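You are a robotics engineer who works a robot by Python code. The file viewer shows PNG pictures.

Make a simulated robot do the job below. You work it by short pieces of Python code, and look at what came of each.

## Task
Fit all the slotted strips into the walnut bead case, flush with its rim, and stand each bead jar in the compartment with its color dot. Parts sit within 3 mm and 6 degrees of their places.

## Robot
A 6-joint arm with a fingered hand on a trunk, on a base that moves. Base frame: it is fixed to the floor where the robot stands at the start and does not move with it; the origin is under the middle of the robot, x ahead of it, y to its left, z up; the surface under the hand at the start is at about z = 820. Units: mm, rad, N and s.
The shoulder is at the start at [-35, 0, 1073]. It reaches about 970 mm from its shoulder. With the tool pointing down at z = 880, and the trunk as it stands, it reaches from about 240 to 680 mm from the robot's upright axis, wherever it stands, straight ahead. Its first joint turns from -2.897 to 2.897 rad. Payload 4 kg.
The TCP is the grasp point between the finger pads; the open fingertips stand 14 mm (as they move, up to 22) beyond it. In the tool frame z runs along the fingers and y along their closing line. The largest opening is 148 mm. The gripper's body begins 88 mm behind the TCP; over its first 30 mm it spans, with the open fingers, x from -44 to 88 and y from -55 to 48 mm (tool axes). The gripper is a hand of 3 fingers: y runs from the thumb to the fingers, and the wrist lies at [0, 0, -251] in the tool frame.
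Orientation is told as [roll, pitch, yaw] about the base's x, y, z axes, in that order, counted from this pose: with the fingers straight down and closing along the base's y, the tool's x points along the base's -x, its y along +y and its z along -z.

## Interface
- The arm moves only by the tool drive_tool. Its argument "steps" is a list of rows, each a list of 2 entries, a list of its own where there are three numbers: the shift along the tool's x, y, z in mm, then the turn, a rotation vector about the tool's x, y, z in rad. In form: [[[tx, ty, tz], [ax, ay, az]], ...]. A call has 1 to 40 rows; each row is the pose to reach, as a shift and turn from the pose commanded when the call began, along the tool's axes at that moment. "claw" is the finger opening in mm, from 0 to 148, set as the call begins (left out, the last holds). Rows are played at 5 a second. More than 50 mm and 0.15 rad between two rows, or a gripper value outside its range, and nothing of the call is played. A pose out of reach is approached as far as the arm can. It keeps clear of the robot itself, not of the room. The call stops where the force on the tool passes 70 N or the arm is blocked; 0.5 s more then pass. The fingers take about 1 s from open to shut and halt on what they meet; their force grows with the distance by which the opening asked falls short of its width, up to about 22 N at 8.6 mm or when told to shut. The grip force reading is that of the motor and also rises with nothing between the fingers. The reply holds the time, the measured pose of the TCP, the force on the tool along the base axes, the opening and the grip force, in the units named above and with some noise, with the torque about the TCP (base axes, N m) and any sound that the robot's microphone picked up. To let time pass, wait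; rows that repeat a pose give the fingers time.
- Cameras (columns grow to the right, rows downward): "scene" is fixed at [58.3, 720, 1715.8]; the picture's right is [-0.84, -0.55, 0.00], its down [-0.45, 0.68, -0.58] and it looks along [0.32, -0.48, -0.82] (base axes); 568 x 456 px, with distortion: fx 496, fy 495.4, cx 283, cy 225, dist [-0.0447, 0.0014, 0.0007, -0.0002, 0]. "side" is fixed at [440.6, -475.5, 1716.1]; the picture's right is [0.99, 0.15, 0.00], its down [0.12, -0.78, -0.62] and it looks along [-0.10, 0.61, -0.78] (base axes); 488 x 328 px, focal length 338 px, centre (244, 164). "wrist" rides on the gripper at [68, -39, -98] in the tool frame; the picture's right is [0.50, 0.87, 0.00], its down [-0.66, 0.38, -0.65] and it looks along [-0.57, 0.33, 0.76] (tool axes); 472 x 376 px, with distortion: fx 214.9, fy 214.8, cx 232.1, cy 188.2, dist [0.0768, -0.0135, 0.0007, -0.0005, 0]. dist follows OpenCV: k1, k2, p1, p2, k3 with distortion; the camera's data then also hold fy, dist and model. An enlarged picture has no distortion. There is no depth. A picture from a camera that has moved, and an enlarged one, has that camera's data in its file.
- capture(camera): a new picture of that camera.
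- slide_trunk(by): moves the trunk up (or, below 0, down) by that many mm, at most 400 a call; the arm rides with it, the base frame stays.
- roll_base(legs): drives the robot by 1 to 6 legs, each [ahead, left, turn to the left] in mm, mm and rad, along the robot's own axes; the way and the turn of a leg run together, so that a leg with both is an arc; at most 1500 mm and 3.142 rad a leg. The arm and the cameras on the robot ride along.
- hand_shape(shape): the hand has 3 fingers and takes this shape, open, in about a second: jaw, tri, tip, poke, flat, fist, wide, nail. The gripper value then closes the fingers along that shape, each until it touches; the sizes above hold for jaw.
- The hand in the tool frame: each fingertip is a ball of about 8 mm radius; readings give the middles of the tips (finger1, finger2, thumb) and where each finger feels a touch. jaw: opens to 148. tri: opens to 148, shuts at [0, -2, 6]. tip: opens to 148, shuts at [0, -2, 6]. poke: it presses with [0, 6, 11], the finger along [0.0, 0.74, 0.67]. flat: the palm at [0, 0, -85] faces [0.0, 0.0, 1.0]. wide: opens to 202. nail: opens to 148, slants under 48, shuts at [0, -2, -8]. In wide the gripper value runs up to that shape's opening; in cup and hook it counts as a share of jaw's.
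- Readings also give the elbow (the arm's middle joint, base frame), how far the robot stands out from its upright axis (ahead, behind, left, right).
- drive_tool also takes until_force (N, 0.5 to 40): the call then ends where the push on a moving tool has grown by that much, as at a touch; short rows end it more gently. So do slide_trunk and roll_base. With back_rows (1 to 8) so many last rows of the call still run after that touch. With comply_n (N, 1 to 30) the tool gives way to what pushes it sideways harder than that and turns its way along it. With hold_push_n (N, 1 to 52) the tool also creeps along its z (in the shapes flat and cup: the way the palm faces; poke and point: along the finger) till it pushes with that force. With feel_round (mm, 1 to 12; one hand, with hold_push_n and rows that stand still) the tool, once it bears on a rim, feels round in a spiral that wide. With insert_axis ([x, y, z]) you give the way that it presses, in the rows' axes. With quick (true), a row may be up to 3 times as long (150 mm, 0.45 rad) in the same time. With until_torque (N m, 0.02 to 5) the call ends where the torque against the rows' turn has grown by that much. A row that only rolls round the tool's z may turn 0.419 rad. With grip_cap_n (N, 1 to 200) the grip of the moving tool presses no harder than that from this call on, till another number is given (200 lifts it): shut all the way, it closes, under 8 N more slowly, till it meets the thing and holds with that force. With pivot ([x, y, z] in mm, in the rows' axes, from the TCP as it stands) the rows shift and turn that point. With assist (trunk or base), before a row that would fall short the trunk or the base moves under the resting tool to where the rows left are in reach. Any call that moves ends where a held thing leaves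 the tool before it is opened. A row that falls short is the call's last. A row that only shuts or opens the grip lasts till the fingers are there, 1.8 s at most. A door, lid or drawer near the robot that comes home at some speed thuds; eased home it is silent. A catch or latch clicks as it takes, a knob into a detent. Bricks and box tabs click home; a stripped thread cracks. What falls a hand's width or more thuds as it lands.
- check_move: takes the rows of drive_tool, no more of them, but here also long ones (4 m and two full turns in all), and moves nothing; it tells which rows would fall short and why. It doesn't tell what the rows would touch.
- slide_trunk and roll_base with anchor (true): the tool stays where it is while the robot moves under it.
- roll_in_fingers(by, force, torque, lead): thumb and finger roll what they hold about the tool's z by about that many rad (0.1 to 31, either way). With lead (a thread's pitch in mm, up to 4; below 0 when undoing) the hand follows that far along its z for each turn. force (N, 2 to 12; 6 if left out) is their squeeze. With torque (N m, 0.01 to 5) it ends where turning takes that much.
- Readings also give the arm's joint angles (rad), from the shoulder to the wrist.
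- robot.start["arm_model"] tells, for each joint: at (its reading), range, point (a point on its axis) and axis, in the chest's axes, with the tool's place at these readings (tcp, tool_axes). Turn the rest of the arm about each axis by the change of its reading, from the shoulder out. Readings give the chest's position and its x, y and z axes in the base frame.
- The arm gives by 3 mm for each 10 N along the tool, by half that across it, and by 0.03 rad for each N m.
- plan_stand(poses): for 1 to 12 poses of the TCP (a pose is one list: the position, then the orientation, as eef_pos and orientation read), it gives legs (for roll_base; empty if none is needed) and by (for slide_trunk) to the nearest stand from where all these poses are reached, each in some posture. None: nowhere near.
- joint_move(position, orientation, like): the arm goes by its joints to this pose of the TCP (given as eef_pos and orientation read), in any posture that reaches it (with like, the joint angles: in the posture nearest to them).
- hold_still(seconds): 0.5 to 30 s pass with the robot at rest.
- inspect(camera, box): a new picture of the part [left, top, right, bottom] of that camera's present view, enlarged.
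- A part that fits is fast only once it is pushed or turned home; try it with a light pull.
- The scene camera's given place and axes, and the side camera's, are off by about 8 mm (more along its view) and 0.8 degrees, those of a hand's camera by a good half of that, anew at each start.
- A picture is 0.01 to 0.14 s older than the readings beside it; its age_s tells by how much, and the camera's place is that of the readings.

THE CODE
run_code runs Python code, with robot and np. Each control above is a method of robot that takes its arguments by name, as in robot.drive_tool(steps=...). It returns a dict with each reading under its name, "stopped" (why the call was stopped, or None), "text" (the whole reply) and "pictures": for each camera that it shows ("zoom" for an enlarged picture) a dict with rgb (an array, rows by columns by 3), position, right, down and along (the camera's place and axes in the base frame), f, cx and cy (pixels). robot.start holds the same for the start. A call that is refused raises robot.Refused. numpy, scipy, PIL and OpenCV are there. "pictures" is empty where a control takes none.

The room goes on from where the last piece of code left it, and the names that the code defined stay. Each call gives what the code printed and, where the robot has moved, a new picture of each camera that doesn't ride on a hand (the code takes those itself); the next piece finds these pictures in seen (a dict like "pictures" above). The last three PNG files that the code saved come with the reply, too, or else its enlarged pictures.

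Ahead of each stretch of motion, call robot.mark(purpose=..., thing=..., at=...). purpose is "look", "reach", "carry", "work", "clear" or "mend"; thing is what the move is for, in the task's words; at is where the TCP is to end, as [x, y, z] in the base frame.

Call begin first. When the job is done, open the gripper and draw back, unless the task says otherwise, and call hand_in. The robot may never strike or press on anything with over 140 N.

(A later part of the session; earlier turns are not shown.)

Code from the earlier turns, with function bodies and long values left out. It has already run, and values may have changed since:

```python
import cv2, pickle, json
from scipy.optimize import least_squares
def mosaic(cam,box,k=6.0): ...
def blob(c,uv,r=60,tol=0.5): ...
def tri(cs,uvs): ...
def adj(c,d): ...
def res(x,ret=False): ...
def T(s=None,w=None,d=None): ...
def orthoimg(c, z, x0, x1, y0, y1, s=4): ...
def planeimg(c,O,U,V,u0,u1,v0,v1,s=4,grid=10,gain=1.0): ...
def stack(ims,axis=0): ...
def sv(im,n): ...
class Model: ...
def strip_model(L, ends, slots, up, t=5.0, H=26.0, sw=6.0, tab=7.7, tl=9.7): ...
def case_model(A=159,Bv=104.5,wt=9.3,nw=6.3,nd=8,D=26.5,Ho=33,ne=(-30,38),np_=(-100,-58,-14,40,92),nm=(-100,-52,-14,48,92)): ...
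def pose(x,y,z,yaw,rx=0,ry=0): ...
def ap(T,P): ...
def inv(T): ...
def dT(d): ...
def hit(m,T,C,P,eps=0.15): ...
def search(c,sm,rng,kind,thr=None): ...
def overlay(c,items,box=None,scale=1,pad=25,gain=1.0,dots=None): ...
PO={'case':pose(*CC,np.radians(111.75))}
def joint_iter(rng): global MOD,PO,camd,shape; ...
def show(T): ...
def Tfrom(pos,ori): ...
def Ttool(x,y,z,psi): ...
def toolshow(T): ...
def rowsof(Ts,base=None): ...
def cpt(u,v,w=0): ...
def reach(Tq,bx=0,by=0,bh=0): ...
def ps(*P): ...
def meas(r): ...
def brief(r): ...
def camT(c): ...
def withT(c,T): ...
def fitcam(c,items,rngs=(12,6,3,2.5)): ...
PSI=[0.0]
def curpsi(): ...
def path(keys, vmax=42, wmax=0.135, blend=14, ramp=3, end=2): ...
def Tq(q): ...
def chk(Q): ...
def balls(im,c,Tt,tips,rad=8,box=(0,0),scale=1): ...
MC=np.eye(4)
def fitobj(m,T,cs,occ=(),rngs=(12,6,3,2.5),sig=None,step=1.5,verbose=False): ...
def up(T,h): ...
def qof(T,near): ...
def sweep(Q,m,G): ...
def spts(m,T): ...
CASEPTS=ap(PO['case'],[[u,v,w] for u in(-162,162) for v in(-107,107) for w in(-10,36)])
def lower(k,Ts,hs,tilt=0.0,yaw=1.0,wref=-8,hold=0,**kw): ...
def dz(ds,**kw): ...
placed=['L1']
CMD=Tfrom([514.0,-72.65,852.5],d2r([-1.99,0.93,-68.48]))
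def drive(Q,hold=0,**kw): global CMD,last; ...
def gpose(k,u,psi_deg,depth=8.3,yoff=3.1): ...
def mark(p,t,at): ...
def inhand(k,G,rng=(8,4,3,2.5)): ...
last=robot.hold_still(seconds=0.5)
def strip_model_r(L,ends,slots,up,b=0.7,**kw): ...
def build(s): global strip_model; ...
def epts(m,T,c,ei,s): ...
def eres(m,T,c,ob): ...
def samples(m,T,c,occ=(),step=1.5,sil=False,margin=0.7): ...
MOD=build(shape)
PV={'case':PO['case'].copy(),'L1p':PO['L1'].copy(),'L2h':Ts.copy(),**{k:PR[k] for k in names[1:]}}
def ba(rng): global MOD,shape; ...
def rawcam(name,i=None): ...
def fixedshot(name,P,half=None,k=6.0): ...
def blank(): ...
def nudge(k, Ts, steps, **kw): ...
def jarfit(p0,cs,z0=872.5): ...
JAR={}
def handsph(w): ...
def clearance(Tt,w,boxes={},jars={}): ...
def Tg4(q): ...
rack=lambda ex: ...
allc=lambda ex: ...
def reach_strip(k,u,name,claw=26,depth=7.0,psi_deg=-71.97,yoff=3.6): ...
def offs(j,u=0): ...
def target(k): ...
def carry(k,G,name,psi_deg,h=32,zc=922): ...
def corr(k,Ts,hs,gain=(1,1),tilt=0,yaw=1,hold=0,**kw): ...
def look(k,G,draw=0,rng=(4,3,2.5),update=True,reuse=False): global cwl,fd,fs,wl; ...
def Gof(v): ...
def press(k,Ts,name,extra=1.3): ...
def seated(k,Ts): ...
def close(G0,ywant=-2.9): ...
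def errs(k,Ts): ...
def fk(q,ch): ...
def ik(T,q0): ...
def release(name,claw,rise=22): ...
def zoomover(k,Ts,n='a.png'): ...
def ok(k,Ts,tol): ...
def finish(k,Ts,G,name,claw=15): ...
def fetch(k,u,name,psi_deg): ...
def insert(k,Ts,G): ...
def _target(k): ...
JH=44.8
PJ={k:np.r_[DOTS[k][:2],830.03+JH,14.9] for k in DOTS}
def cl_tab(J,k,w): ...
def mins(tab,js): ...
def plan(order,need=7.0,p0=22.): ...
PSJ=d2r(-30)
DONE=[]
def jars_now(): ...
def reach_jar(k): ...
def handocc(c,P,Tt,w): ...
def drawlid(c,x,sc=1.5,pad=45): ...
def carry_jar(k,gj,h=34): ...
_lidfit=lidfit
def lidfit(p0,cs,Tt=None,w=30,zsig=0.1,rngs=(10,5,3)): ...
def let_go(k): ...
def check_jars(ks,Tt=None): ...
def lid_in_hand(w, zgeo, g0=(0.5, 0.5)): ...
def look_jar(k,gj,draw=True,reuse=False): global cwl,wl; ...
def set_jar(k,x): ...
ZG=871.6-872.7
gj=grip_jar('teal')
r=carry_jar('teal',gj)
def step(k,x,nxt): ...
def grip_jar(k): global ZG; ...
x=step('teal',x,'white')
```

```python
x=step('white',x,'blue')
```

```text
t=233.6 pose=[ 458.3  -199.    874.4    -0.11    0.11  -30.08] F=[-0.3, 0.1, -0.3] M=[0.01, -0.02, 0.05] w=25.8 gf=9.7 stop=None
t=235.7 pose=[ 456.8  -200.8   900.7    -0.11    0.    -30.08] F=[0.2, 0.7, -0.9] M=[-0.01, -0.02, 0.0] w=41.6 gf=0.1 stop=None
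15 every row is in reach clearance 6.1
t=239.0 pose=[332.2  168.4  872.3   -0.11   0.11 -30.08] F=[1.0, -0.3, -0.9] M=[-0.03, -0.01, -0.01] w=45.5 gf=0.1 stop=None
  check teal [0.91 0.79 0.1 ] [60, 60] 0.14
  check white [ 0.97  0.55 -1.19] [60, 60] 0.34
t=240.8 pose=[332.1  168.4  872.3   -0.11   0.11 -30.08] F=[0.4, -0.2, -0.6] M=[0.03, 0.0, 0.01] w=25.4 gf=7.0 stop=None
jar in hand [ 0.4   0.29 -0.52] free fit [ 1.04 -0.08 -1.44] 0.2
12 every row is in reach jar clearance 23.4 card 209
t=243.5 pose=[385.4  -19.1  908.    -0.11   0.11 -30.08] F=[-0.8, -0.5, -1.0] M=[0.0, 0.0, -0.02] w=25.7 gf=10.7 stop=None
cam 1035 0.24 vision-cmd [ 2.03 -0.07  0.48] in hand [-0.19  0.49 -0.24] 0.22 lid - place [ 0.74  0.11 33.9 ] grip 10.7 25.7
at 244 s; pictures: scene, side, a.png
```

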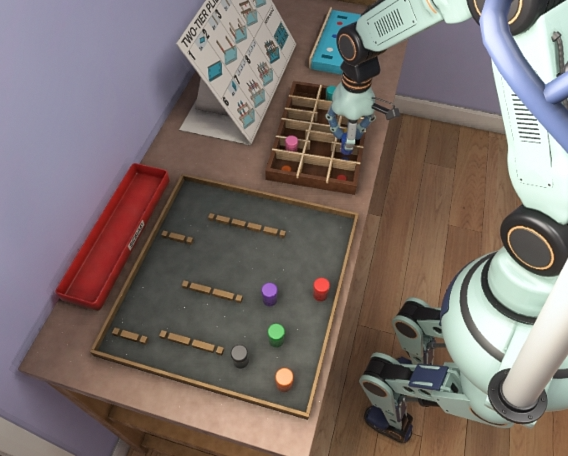

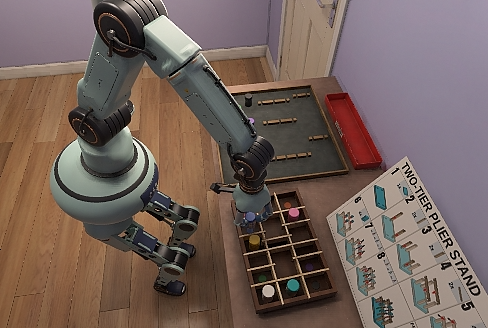

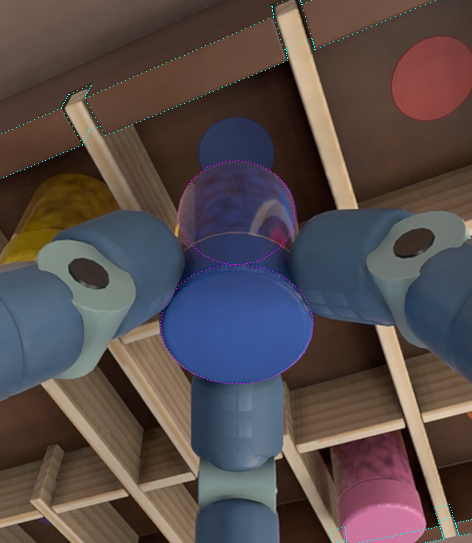

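```python
def set_jar(k,x):
    e=x-PJ[k][:3];assert np.abs(e[:2]).max()<4 and 28<e[2]<40
    q0=qof(CMD,PSI[0]);hs=np.array([e[2]-3,e[2]-10,16,9,4,1.2,-0.8]);c=-0.8*e[:2]+[0.15,-0.2]
    return drive(np.array([q0+[c[0],c[1],h-e[2],0,0,0] for h in hs]),hold=1)
x=step('blue',x,'black')
```

```text
t=245.2 pose=[386.2  -20.2  874.2   -0.11   0.11 -30.08] F=[-0.4, -0.7, -0.4] M=[0.02, 0.03, -0.03] w=25.7 gf=10.0 stop=None
t=247.2 pose=[383.6  -18.4  899.8   -0.11   0.   -30.08] F=[0.2, -0.8, 0.6] M=[-0.02, -0.02, 0.03] w=41.2 gf=0.1 stop=None
18 every row is in reach clearance 6.1
t=251.1 pose=[298.9  510.6  871.7   -0.11   0.11 -30.08] F=[0.4, 0.9, 0.2] M=[-0.01, -0.01, 0.01] w=45.0 gf=0.1 stop=None
  check white [1.   0.12 0.09] [60, 60] 0.13
  check blue [ 0.11 -0.24  0.2 ] [60, 60] 0.3
t=252.7 pose=[298.9  510.6  871.7   -0.11   0.11 -30.08] F=[0.4, 0.4, 0.4] M=[0.01, 0.0, 0.03] w=25.8 gf=10.0 stop=None
jar in hand [-1.66  1.91 -0.26] free fit [-1.62  1.88 -0.31] 0.34
24 every row is in reach jar clearance 20.4 card 98
t=257.8 pose=[ 574.9  -150.9   908.1    -0.11    0.11  -30.08] F=[0.2, 0.7, -0.8] M=[-0.01, 0.0, -0.02] w=25.8 gf=9.4 stop=None
cam 335 0.19 vision-cmd [ 1.64 -0.1  -0.58] in hand [-2.4   2.11  0.1 ] 0.21 lid - place [ 0.48  0.01 32.77] grip 9.4 25.8
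at 258 s; pictures: scene, side, a.png
```

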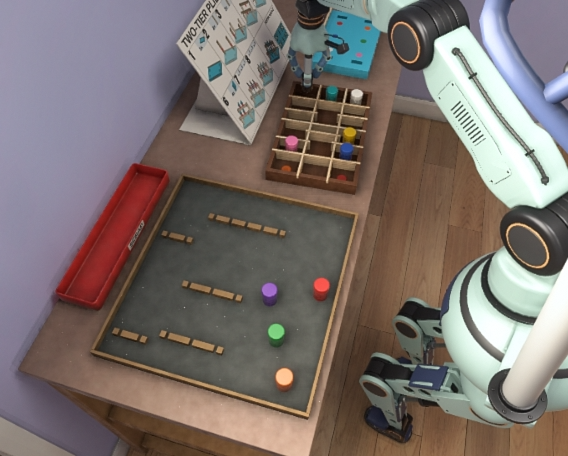

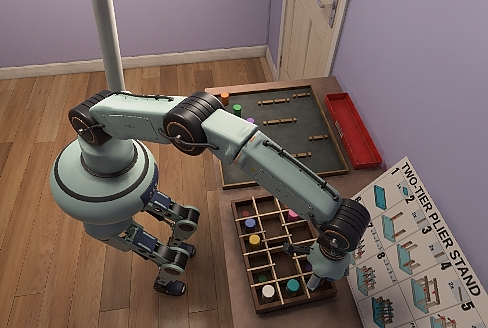

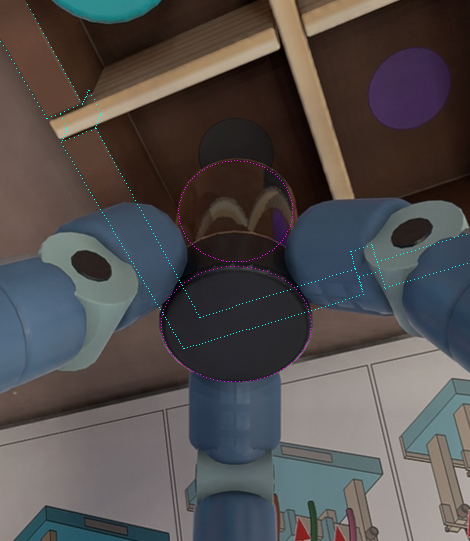

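```python
print(last['fingertips'],last.get('touch'),np.mean(last['fingertips'],0))
th=np.linspace(0,6.28,70);dots=np.r_[cwl.proj(np.c_[x[0]+14.85*np.cos(th),x[1]+14.85*np.sin(th),np.full(70,x[2])]),cwl.proj(np.c_[x[0]+14.3*np.cos(th),x[1]+14.3*np.sin(th),np.full(70,x[2]-JH)])]
sv(overlay(cwl,[(MOD['case'],PO['case'])],box=[dots[:,0].min()-30,dots[:,1].min()-60,dots[:,0].max()+30,dots[:,1].max()+30],scale=3.2,dots=dots,gain=2.0),'a.png')
```

```text
[[16.7, 9.8, 5.8], [-18.2, 10.1, 6.0], [0.6, -20.0, 5.0]] [[13.1, 6.6, 6.0], [-14.3, 6.8, 5.9], [-0.8, -14.9, 4.6]] [-0.3  -0.03  5.6 ]
at 258 s; pictures: a.png
```

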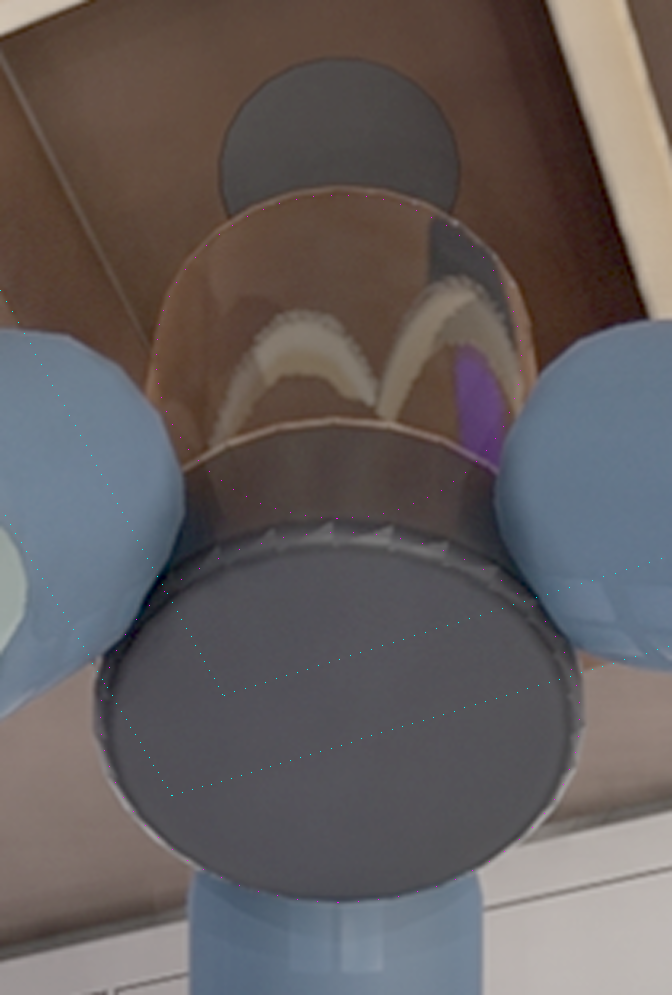

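```python
x=PJ['black'][:3]+[-0.2,0,33.1]
x=step('black',x,'purple')
```

```text
t=259.7 pose=[ 576.4  -149.1   874.6    -0.11    0.11  -30.08] F=[0.4, 0.9, -0.7] M=[0.03, 0.0, -0.03] w=25.8 gf=10.2 stop=None
t=261.8 pose=[ 575.1  -150.9   900.6    -0.11    0.11  -30.08] F=[-0.6, -0.7, -0.1] M=[0.05, -0.03, -0.04] w=41.5 gf=0.0 stop=None
19 every row is in reach clearance 6.1
t=265.9 pose=[325.5  379.5  873.2   -0.11   0.11 -30.08] F=[-0.7, 0.2, 0.6] M=[0.0, 0.0, 0.01] w=45.1 gf=0.1 stop=None
  check blue [ 0.07  0.04 -0.13] [60, 60] 0.39
  check black [-1.79  0.29  0.1 ] [60, 60] 0.18
t=267.5 pose=[325.4  379.5  873.2   -0.11   0.11 -30.08] F=[0.1, -0.2, 1.1] M=[-0.03, 0.03, -0.01] w=25.6 gf=10.0 stop=None
jar in hand [-0.34  0.57 -0.12] free fit [ 0.65 -0.01 -1.55] 0.2
20 every row is in reach jar clearance 20.4 card 96
t=271.8 pose=[ 558.8  -103.5   907.5    -0.11    0.11  -30.08] F=[0.3, 0.0, 0.1] M=[0.0, -0.02, 0.0] w=25.7 gf=10.5 stop=None
cam 477 0.17 vision-cmd [ 1.38  0.   -0.14] in hand [-0.39  0.45 -0.4 ] 0.25 lid - place [-0.54  0.16 33.84] grip 10.5 25.7
at 272 s; pictures: scene, side, a.png
```

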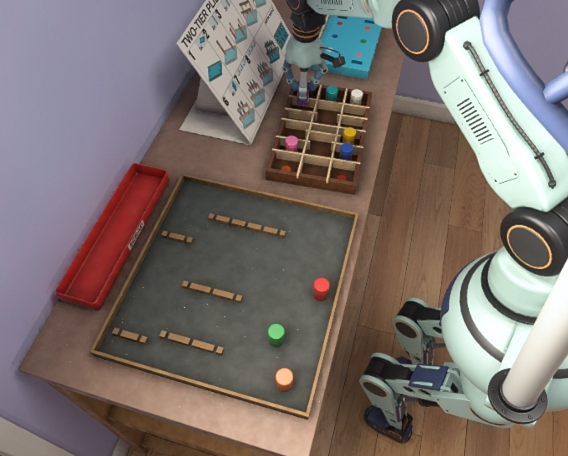

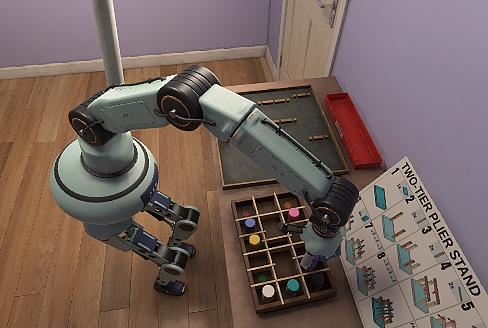

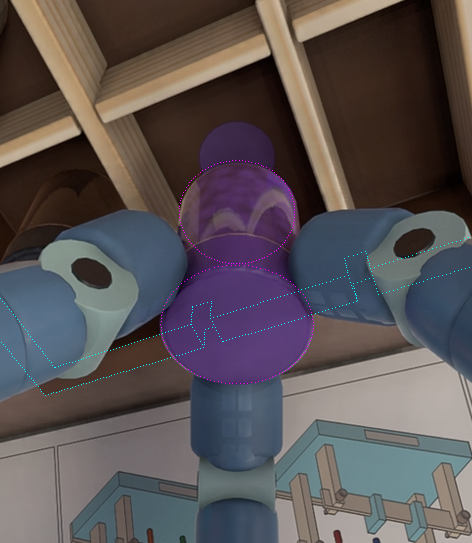

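```python
x=x+[-0.4,0,0]
x=step('purple',x,'orange')
```

```text
t=273.5 pose=[ 559.8  -103.    874.5    -0.11    0.11  -30.08] F=[-0.2, 0.4, 0.0] M=[-0.02, -0.02, -0.02] w=25.7 gf=10.5 stop=None
t=275.6 pose=[ 560.4  -102.6   900.5    -0.11    0.    -30.08] F=[-0.2, 0.6, -0.8] M=[0.01, 0.02, -0.01] w=42.5 gf=0.0 stop=None
22 every row is in reach clearance 6.1
t=280.3 pose=[211.4  503.1  873.5   -0.11   0.11 -30.08] F=[0.1, 0.0, -0.4] M=[-0.02, 0.01, 0.0] w=45.8 gf=0.1 stop=None
  check black [-1.76  0.29  0.09] [60, 60] 0.22
  check purple [0.17 0.45 0.4 ] [60, 60] 0.16
t=282.1 pose=[211.5  503.1  873.7   -0.11   0.11 -30.08] F=[-0.2, -0.1, 0.1] M=[0.0, 0.01, 0.03] w=24.9 gf=10.3 stop=None
jar in hand [-0.2   2.54  0.65] free fit [ 0.59  2.06 -0.5 ] 0.21
19 every row is in reach jar clearance 21.5 card 104
t=286.4 pose=[482.4   77.8  911.3   -0.11   0.11 -30.08] F=[0.2, -0.2, 0.8] M=[0.0, 0.0, -0.03] w=24.9 gf=9.9 stop=None
cam 484 0.17 vision-cmd [ 0.47 -1.59  1.16] in hand [-0.02  2.78  0.31] 0.18 lid - place [-1.47 -1.   35.2 ] grip 9.9 24.9
at 286 s; pictures: scene, side, a.png
```

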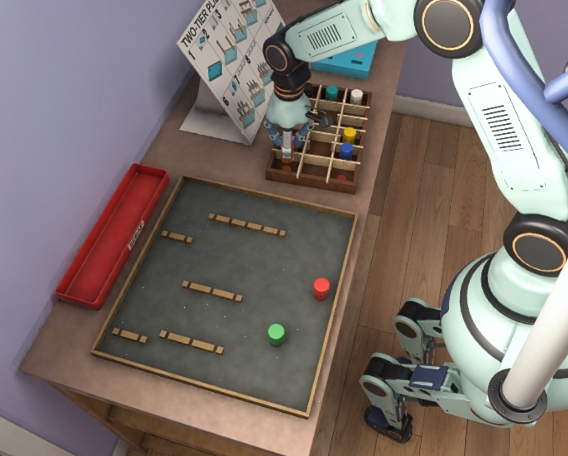

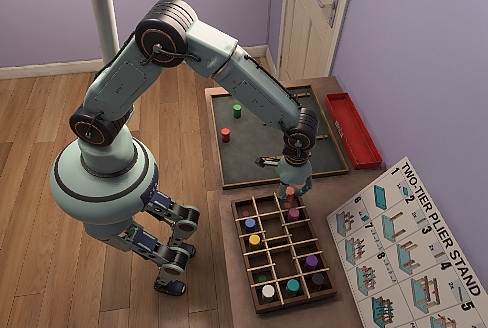

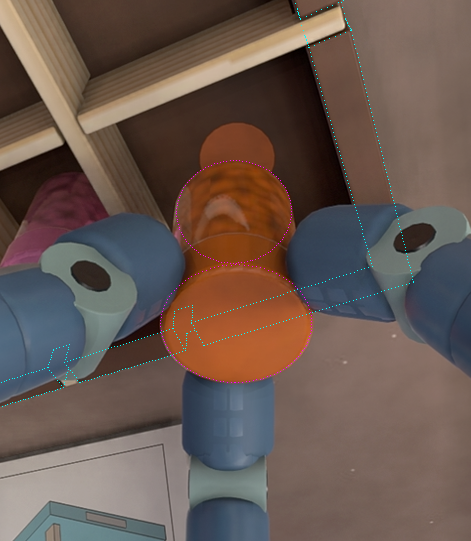

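```python
x=step('orange',x,'green')
```

```text
t=288.3 pose=[485.    78.8  874.2    0.     0.   -30.08] F=[0.9, -0.4, 1.4] M=[0.01, 0.0, 0.01] w=25.1 gf=10.3 stop=None
t=290.3 pose=[484.5   79.1  899.8    0.     0.   -30.08] F=[0.6, -0.2, 0.4] M=[-0.03, 0.0, 0.01] w=43.1 gf=0.0 stop=None
15 every row is in reach clearance 6.1
t=293.7 pose=[266.4  441.1  872.6   -0.11   0.11 -30.08] F=[0.0, 0.0, -0.6] M=[0.0, -0.01, 0.0] w=46.6 gf=0.1 stop=None
  check purple [0.15 0.46 0.42] [60, 60] 0.15
  check orange [-0.36  0.25  0.15] [60, 60] 0.15
t=295.3 pose=[266.5  441.2  872.5   -0.11   0.11 -30.08] F=[-0.1, 0.5, 0.2] M=[0.0, -0.01, 0.01] w=27.8 gf=7.1 stop=None
jar in hand [-0.35  1.3  -0.07] free fit [ 0.12  1.02 -0.74] 0.24
22 every row is in reach jar clearance 17.7 card 211
t=300.0 pose=[ 437.6  -156.3   907.2    -0.11    0.11  -30.08] F=[-0.3, -1.0, 0.2] M=[0.03, 0.02, -0.03] w=28.0 gf=7.0 stop=None
cam 678 0.25 vision-cmd [ 2.6  -0.59 -0.52] in hand [ 0.05  0.55 -0.91] 0.25 lid - place [-0.02 -0.74 34.02] grip 7.0 28.0
at 300 s; pictures: scene, side, a.png
```

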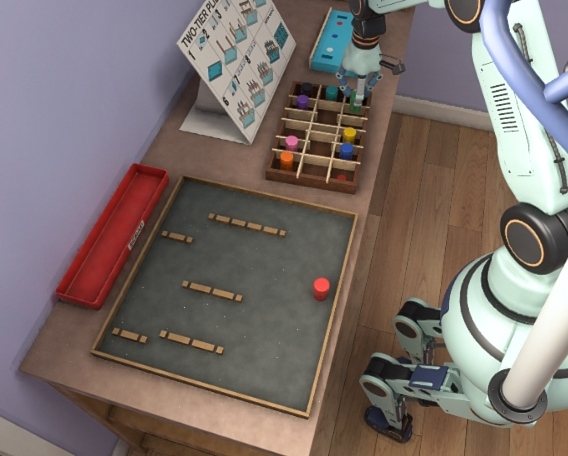

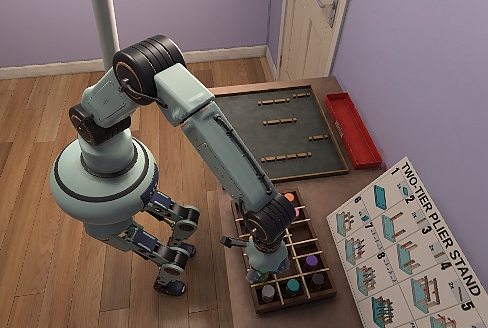

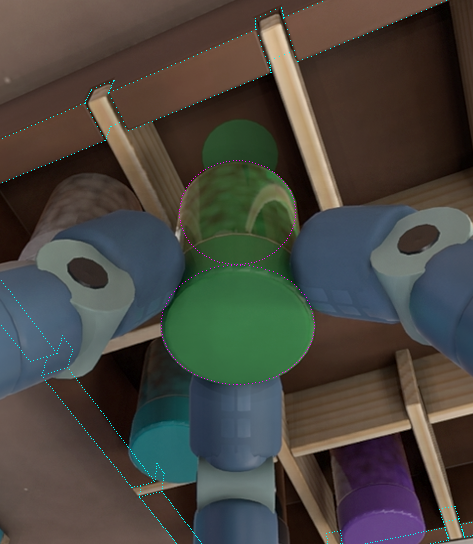

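```python
x=step('green',x,'red')
```

```text
t=301.7 pose=[ 437.6  -155.5   873.1    -0.11    0.    -30.08] F=[-1.3, 0.0, 0.1] M=[-0.01, 0.0, 0.0] w=28.0 gf=6.8 stop=None
t=303.8 pose=[ 436.9  -154.7   900.3    -0.11    0.    -30.08] F=[0.5, 0.1, 0.7] M=[0.02, 0.0, 0.0] w=42.8 gf=0.1 stop=None
17 every row is in reach clearance 6.1
t=307.5 pose=[247.8  315.4  873.4   -0.11   0.11 -30.08] F=[-0.8, -0.4, 0.6] M=[0.03, 0.01, 0.01] w=47.0 gf=0.1 stop=None
  check orange [-0.37  0.24  0.19] [60, 60] 0.13
  check green [-0.62 -0.35  0.06] [60, 60] 0.16
t=309.1 pose=[247.8  315.3  873.4   -0.11   0.11 -30.08] F=[1.2, -0.3, 1.3] M=[-0.01, 0.03, 0.01] w=25.8 gf=10.1 stop=None
jar in hand [0.45 2.04 1.01] free fit [0.78 1.83 0.51] 0.18
15 every row is in reach jar clearance 24.9 card 214
t=312.5 pose=[363.9   30.2  911.    -0.11   0.11 -30.08] F=[-0.5, 0.0, 0.6] M=[-0.04, -0.01, 0.03] w=25.4 gf=10.0 stop=None
cam 775 0.17 vision-cmd [ 2.12 -0.02  0.15] in hand [1.21 1.3  0.14] 0.23 lid - place [-0.8   0.02 34.73] grip 10.0 25.4
at 313 s; pictures: scene, side, a.png
```

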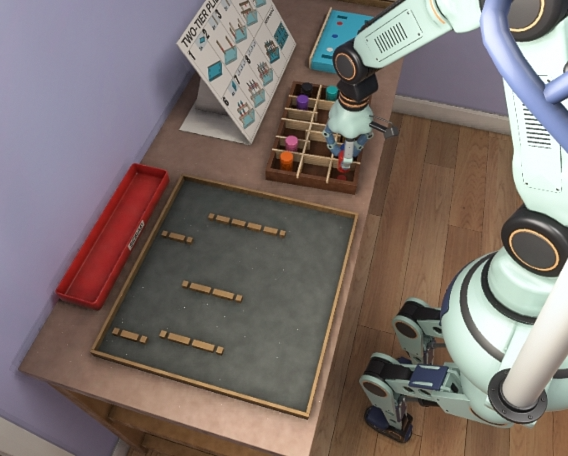

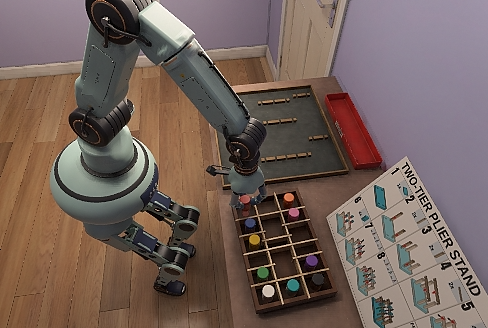

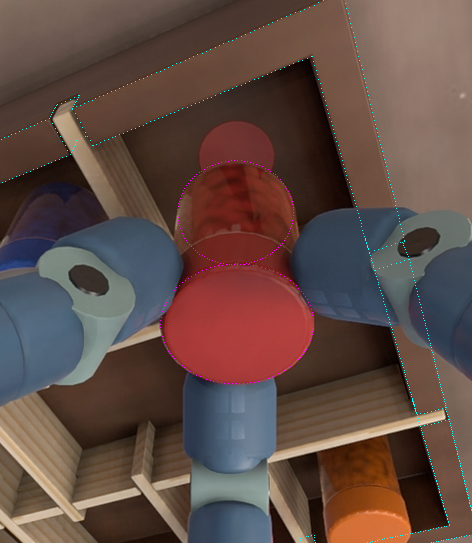

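```python
r=set_jar('red',x);assert abs(r['force'][2])<9 and not r['stopped']
let_go('red')
q0=qof(CMD,PSI[0]);mark('clear','red bead jar',[290,350,985])
Q=path([[q0[0]-3,q0[1]+12,950,PSJ],[290,350,985,PSJ]],blend=18,ramp=2);print(chk(Q))
r=drive(Q,claw=148,grip_cap_n=200)
a,b=check_jars(DONE)
st={j:PO[j] for j in placed};occ=[(MOD['case'],PO['case'])]+[(MOD[j],PO[j]) for j in placed]
Tcase,i=fitobj(MOD['case'],PO['case'],[a,b],occ=occ,rngs=(4,3,2.5),sig=np.array([1,1,.3,.001,.001,.005]));print('case vs start',show(inv(PV['case'])@Tcase),i)
for j in placed:
    Tj,i=fitobj(MOD[j],PO[j],[a,b],occ=occ,rngs=(4,3,2.5),sig=np.array([.5,.5,.5,.01,.005,.005]));print(j,show(inv(_target(j))@Tj),i)
sv(cv2.resize((255*(a.img/255.)**(1/1.2)).astype(np.uint8),None,fx=1.5,fy=1.5,interpolation=cv2.INTER_CUBIC),'a.png');sv(cv2.resize((255*(b.img/255.)**(1/1.3)).astype(np.uint8),None,fx=1.4,fy=1.4,interpolation=cv2.INTER_CUBIC),'b.png')
```

```text
t=314.2 pose=[364.4   29.3  874.9   -0.11   0.11 -30.08] F=[-0.3, -0.8, 0.6] M=[-0.01, 0.0, 0.04] w=25.4 gf=9.9 stop=None
t=316.3 pose=[364.1   28.4  901.4   -0.11   0.   -30.08] F=[-0.1, 0.7, 0.4] M=[0.02, -0.03, 0.03] w=42.4 gf=0.0 stop=None
every row is in reach
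t=319.0 pose=[290.3  349.9  985.9   -0.11   0.   -30.08] F=[-1.1, -1.2, 0.2] M=[0.02, 0.0, 0.0] w=148.1 gf=0.0 stop=None
  check pink [-1.47  0.18  0.31] [60, 60] 0.39
  check yellow [-0.21  0.38  1.33] [60, 60] 0.18
  check teal [0.85 0.73 0.12] [60, 60] 0.15
  check white [ 1.    0.34 -0.55] [60, 60] 0.26
  check blue [ 0.17  0.05 -0.07] [60, 60] 0.41
  check black [-1.77  0.26  0.08] [60, 60] 0.19
  check purple [0.16 0.45 0.43] [60, 60] 0.15
  check orange [-0.31 -0.17  0.85] [60, 60] 0.19
  check green [-0.51 -0.79  1.22] [60, 60] 0.27
  check red [-0.76 -1.02 -0.53] [60, 60] 0.25
case vs start [ 0.04  0.05  0.04 -0.01  0.    0.01] [(527, 0.3), (1379, 0.29)]
L1 [ 0.59  0.08  0.12 -0.06 -0.03  0.  ] [(50, 0.07), (257, 0.06)]
L2 [-0.54 -0.18  0.2   0.09  0.02 -0.05] [(31, 0.08), (246, 0.07)]
M1 [ 0.12  0.34  0.26  0.27  0.03 -0.01] [(44, 0.06), (132, 0.04)]
M2 [ 0.17 -0.35  0.54 -0.87  0.23  0.08] [(25, 0.09), (132, 0.05)]
M3 [ 0.05  0.16  0.01  0.72 -0.15  0.08] [(42, 0.19), (123, 0.04)]
S5 [ 0.16 -0.03  0.21 -0.58  0.38  0.54] [(9, 0.49), (65, 0.05)]
S4 [ 0.17  0.26 -0.79 -0.42  0.04  0.03] [(1, 0.95), (50, 0.07)]
S3 [ 0.48 -0.34 -0.25  1.11  2.41  1.05] [(1, 0.06), (53, 0.03)]
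S2 [-0.01  0.51  0.37 -2.3  -0.14  0.55] [(71, 0.11), (67, 0.05)]
S1 [-0.41  0.11  0.06  0.55 -0.05  0.01] [(0, None), (50, 0.05)]
at 319 s; pictures: scene, side, a.png, b.png
```

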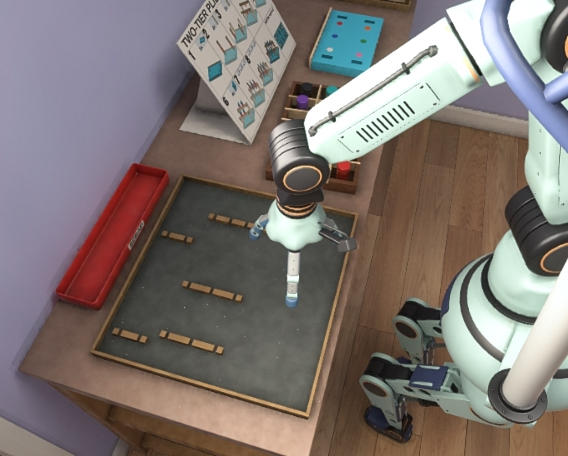

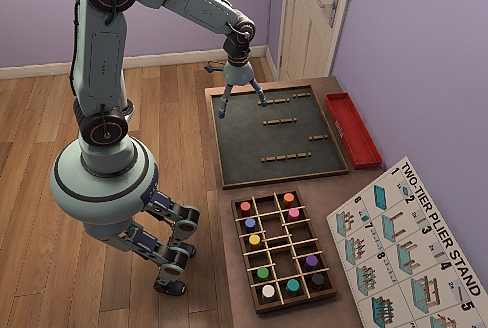

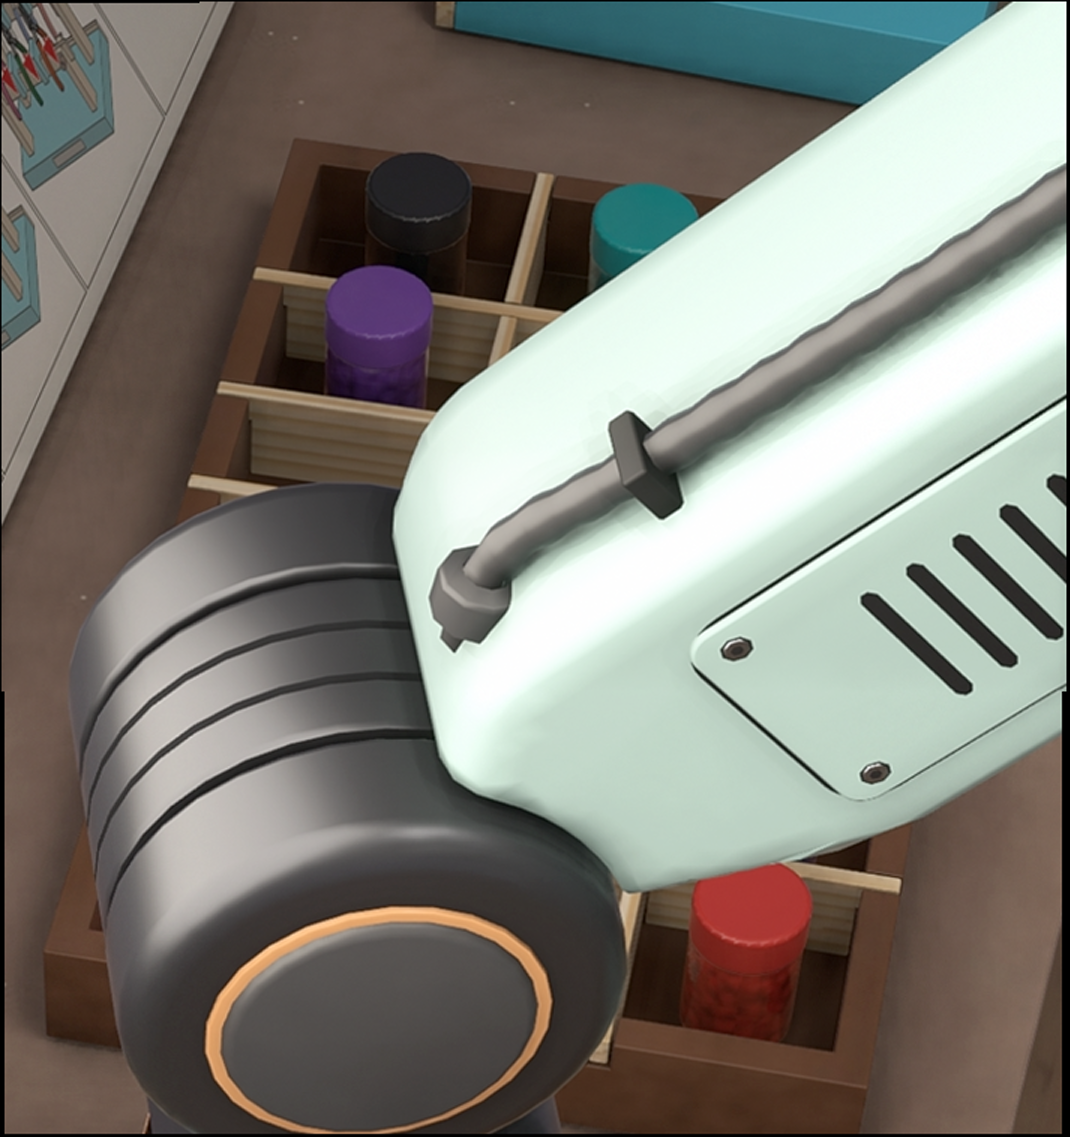

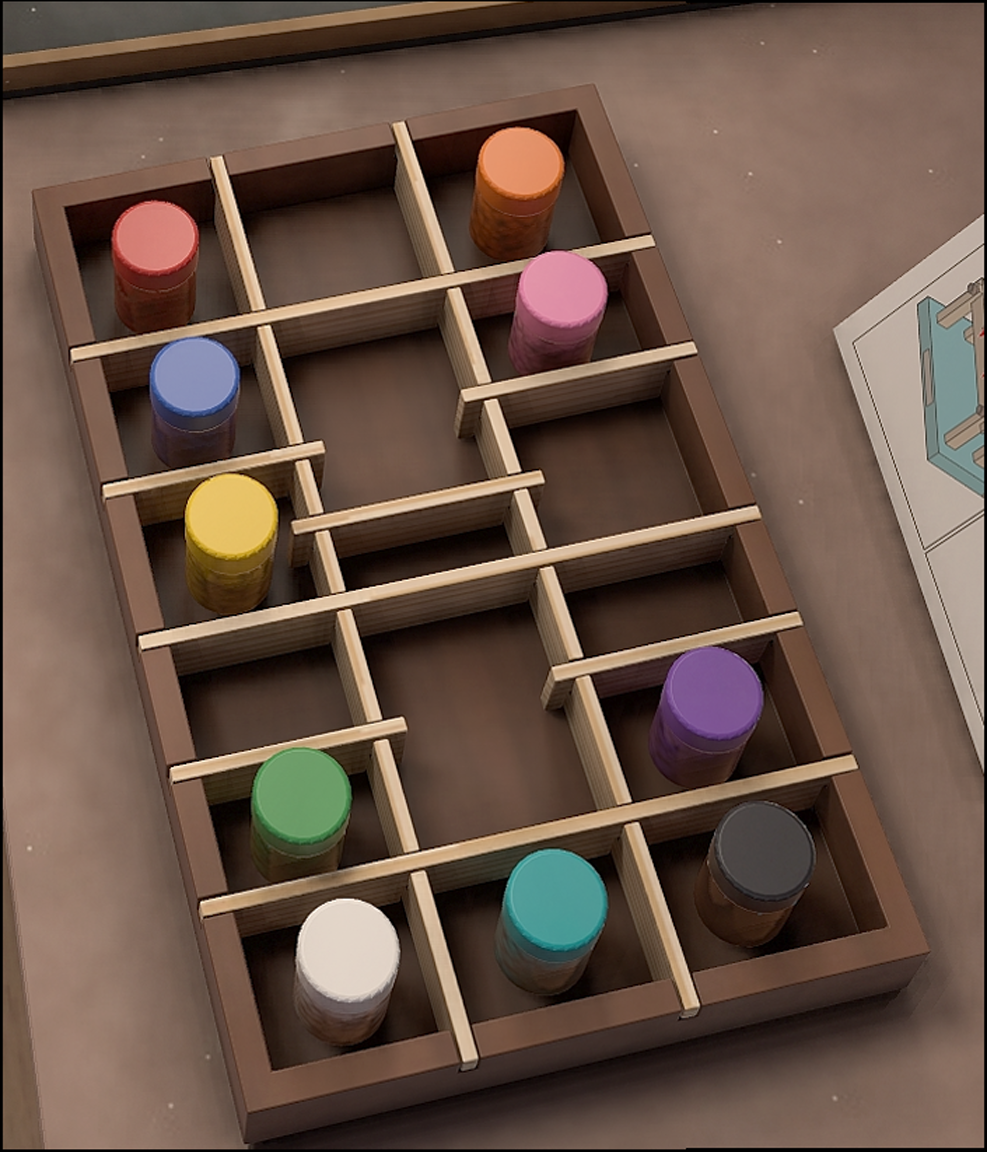

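```python
its=[(MOD['case'],PO['case'])]+[(MOD[j],_target(j)) for j in placed]
for j in placed:
    o=search(b,samples(MOD[j],_target(j),b,occ=its),4,'strip');e=eres(MOD[j],_target(j),b,o);print(j,len(e),'edge offset from ideal, mm: median',round(float(np.median(np.abs(e)))*0.5,2),'90%',round(float(np.percentile(np.abs(e),90))*0.5,2))
uv=b.proj(spts(MOD['S3'],_target('S3')));sv(overlay(b,its,box=[uv[:,0].min()-120,uv[:,1].min()-90,uv[:,0].max()+120,uv[:,1].max()+70],scale=2.8,gain=1.3),'a.png')
```

```text
L1 254 edge offset from ideal, mm: median 0.12 90% 0.2
L2 247 edge offset from ideal, mm: median 0.24 90% 0.36
M1 133 edge offset from ideal, mm: median 0.3 90% 0.37
M2 134 edge offset from ideal, mm: median 0.17 90% 0.21
M3 123 edge offset from ideal, mm: median 0.17 90% 0.22
S5 65 edge offset from ideal, mm: median 0.19 90% 0.31
S4 52 edge offset from ideal, mm: median 0.13 90% 0.24
S3 57 edge offset from ideal, mm: median 0.44 90% 0.83
S2 67 edge offset from ideal, mm: median 0.3 90% 0.59
S1 51 edge offset from ideal, mm: median 0.12 90% 0.47
at 319 s; pictures: a.png
```

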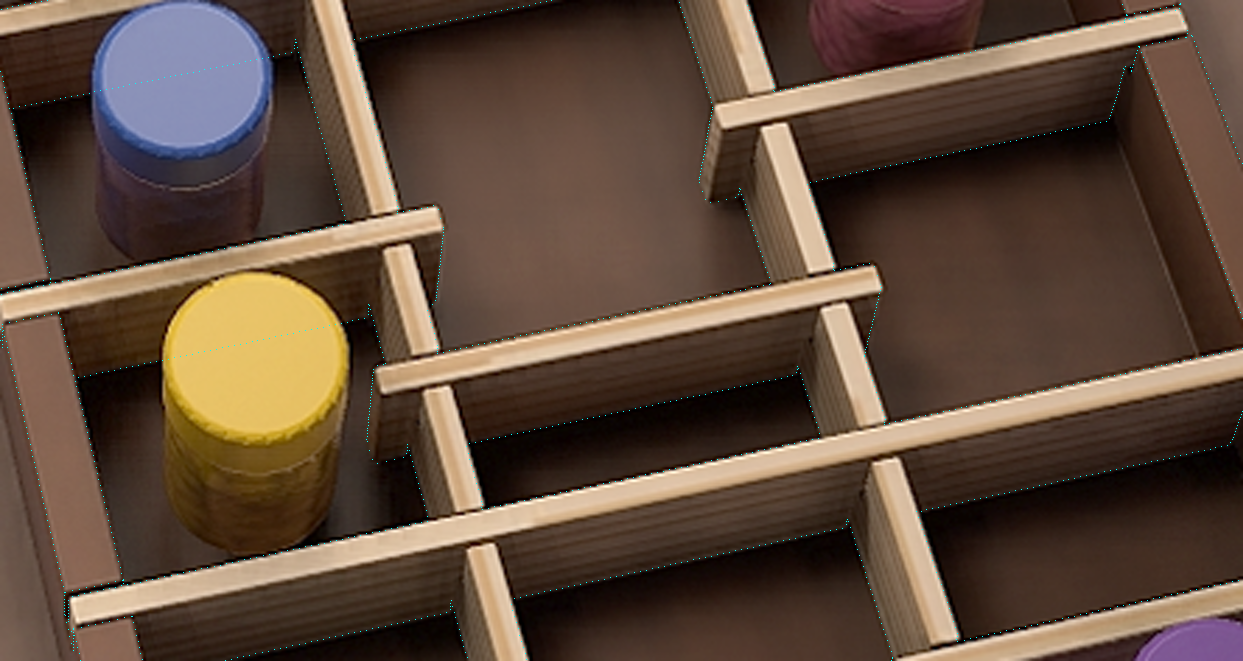

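Request:
hand_in()

```text
Handed in.
```

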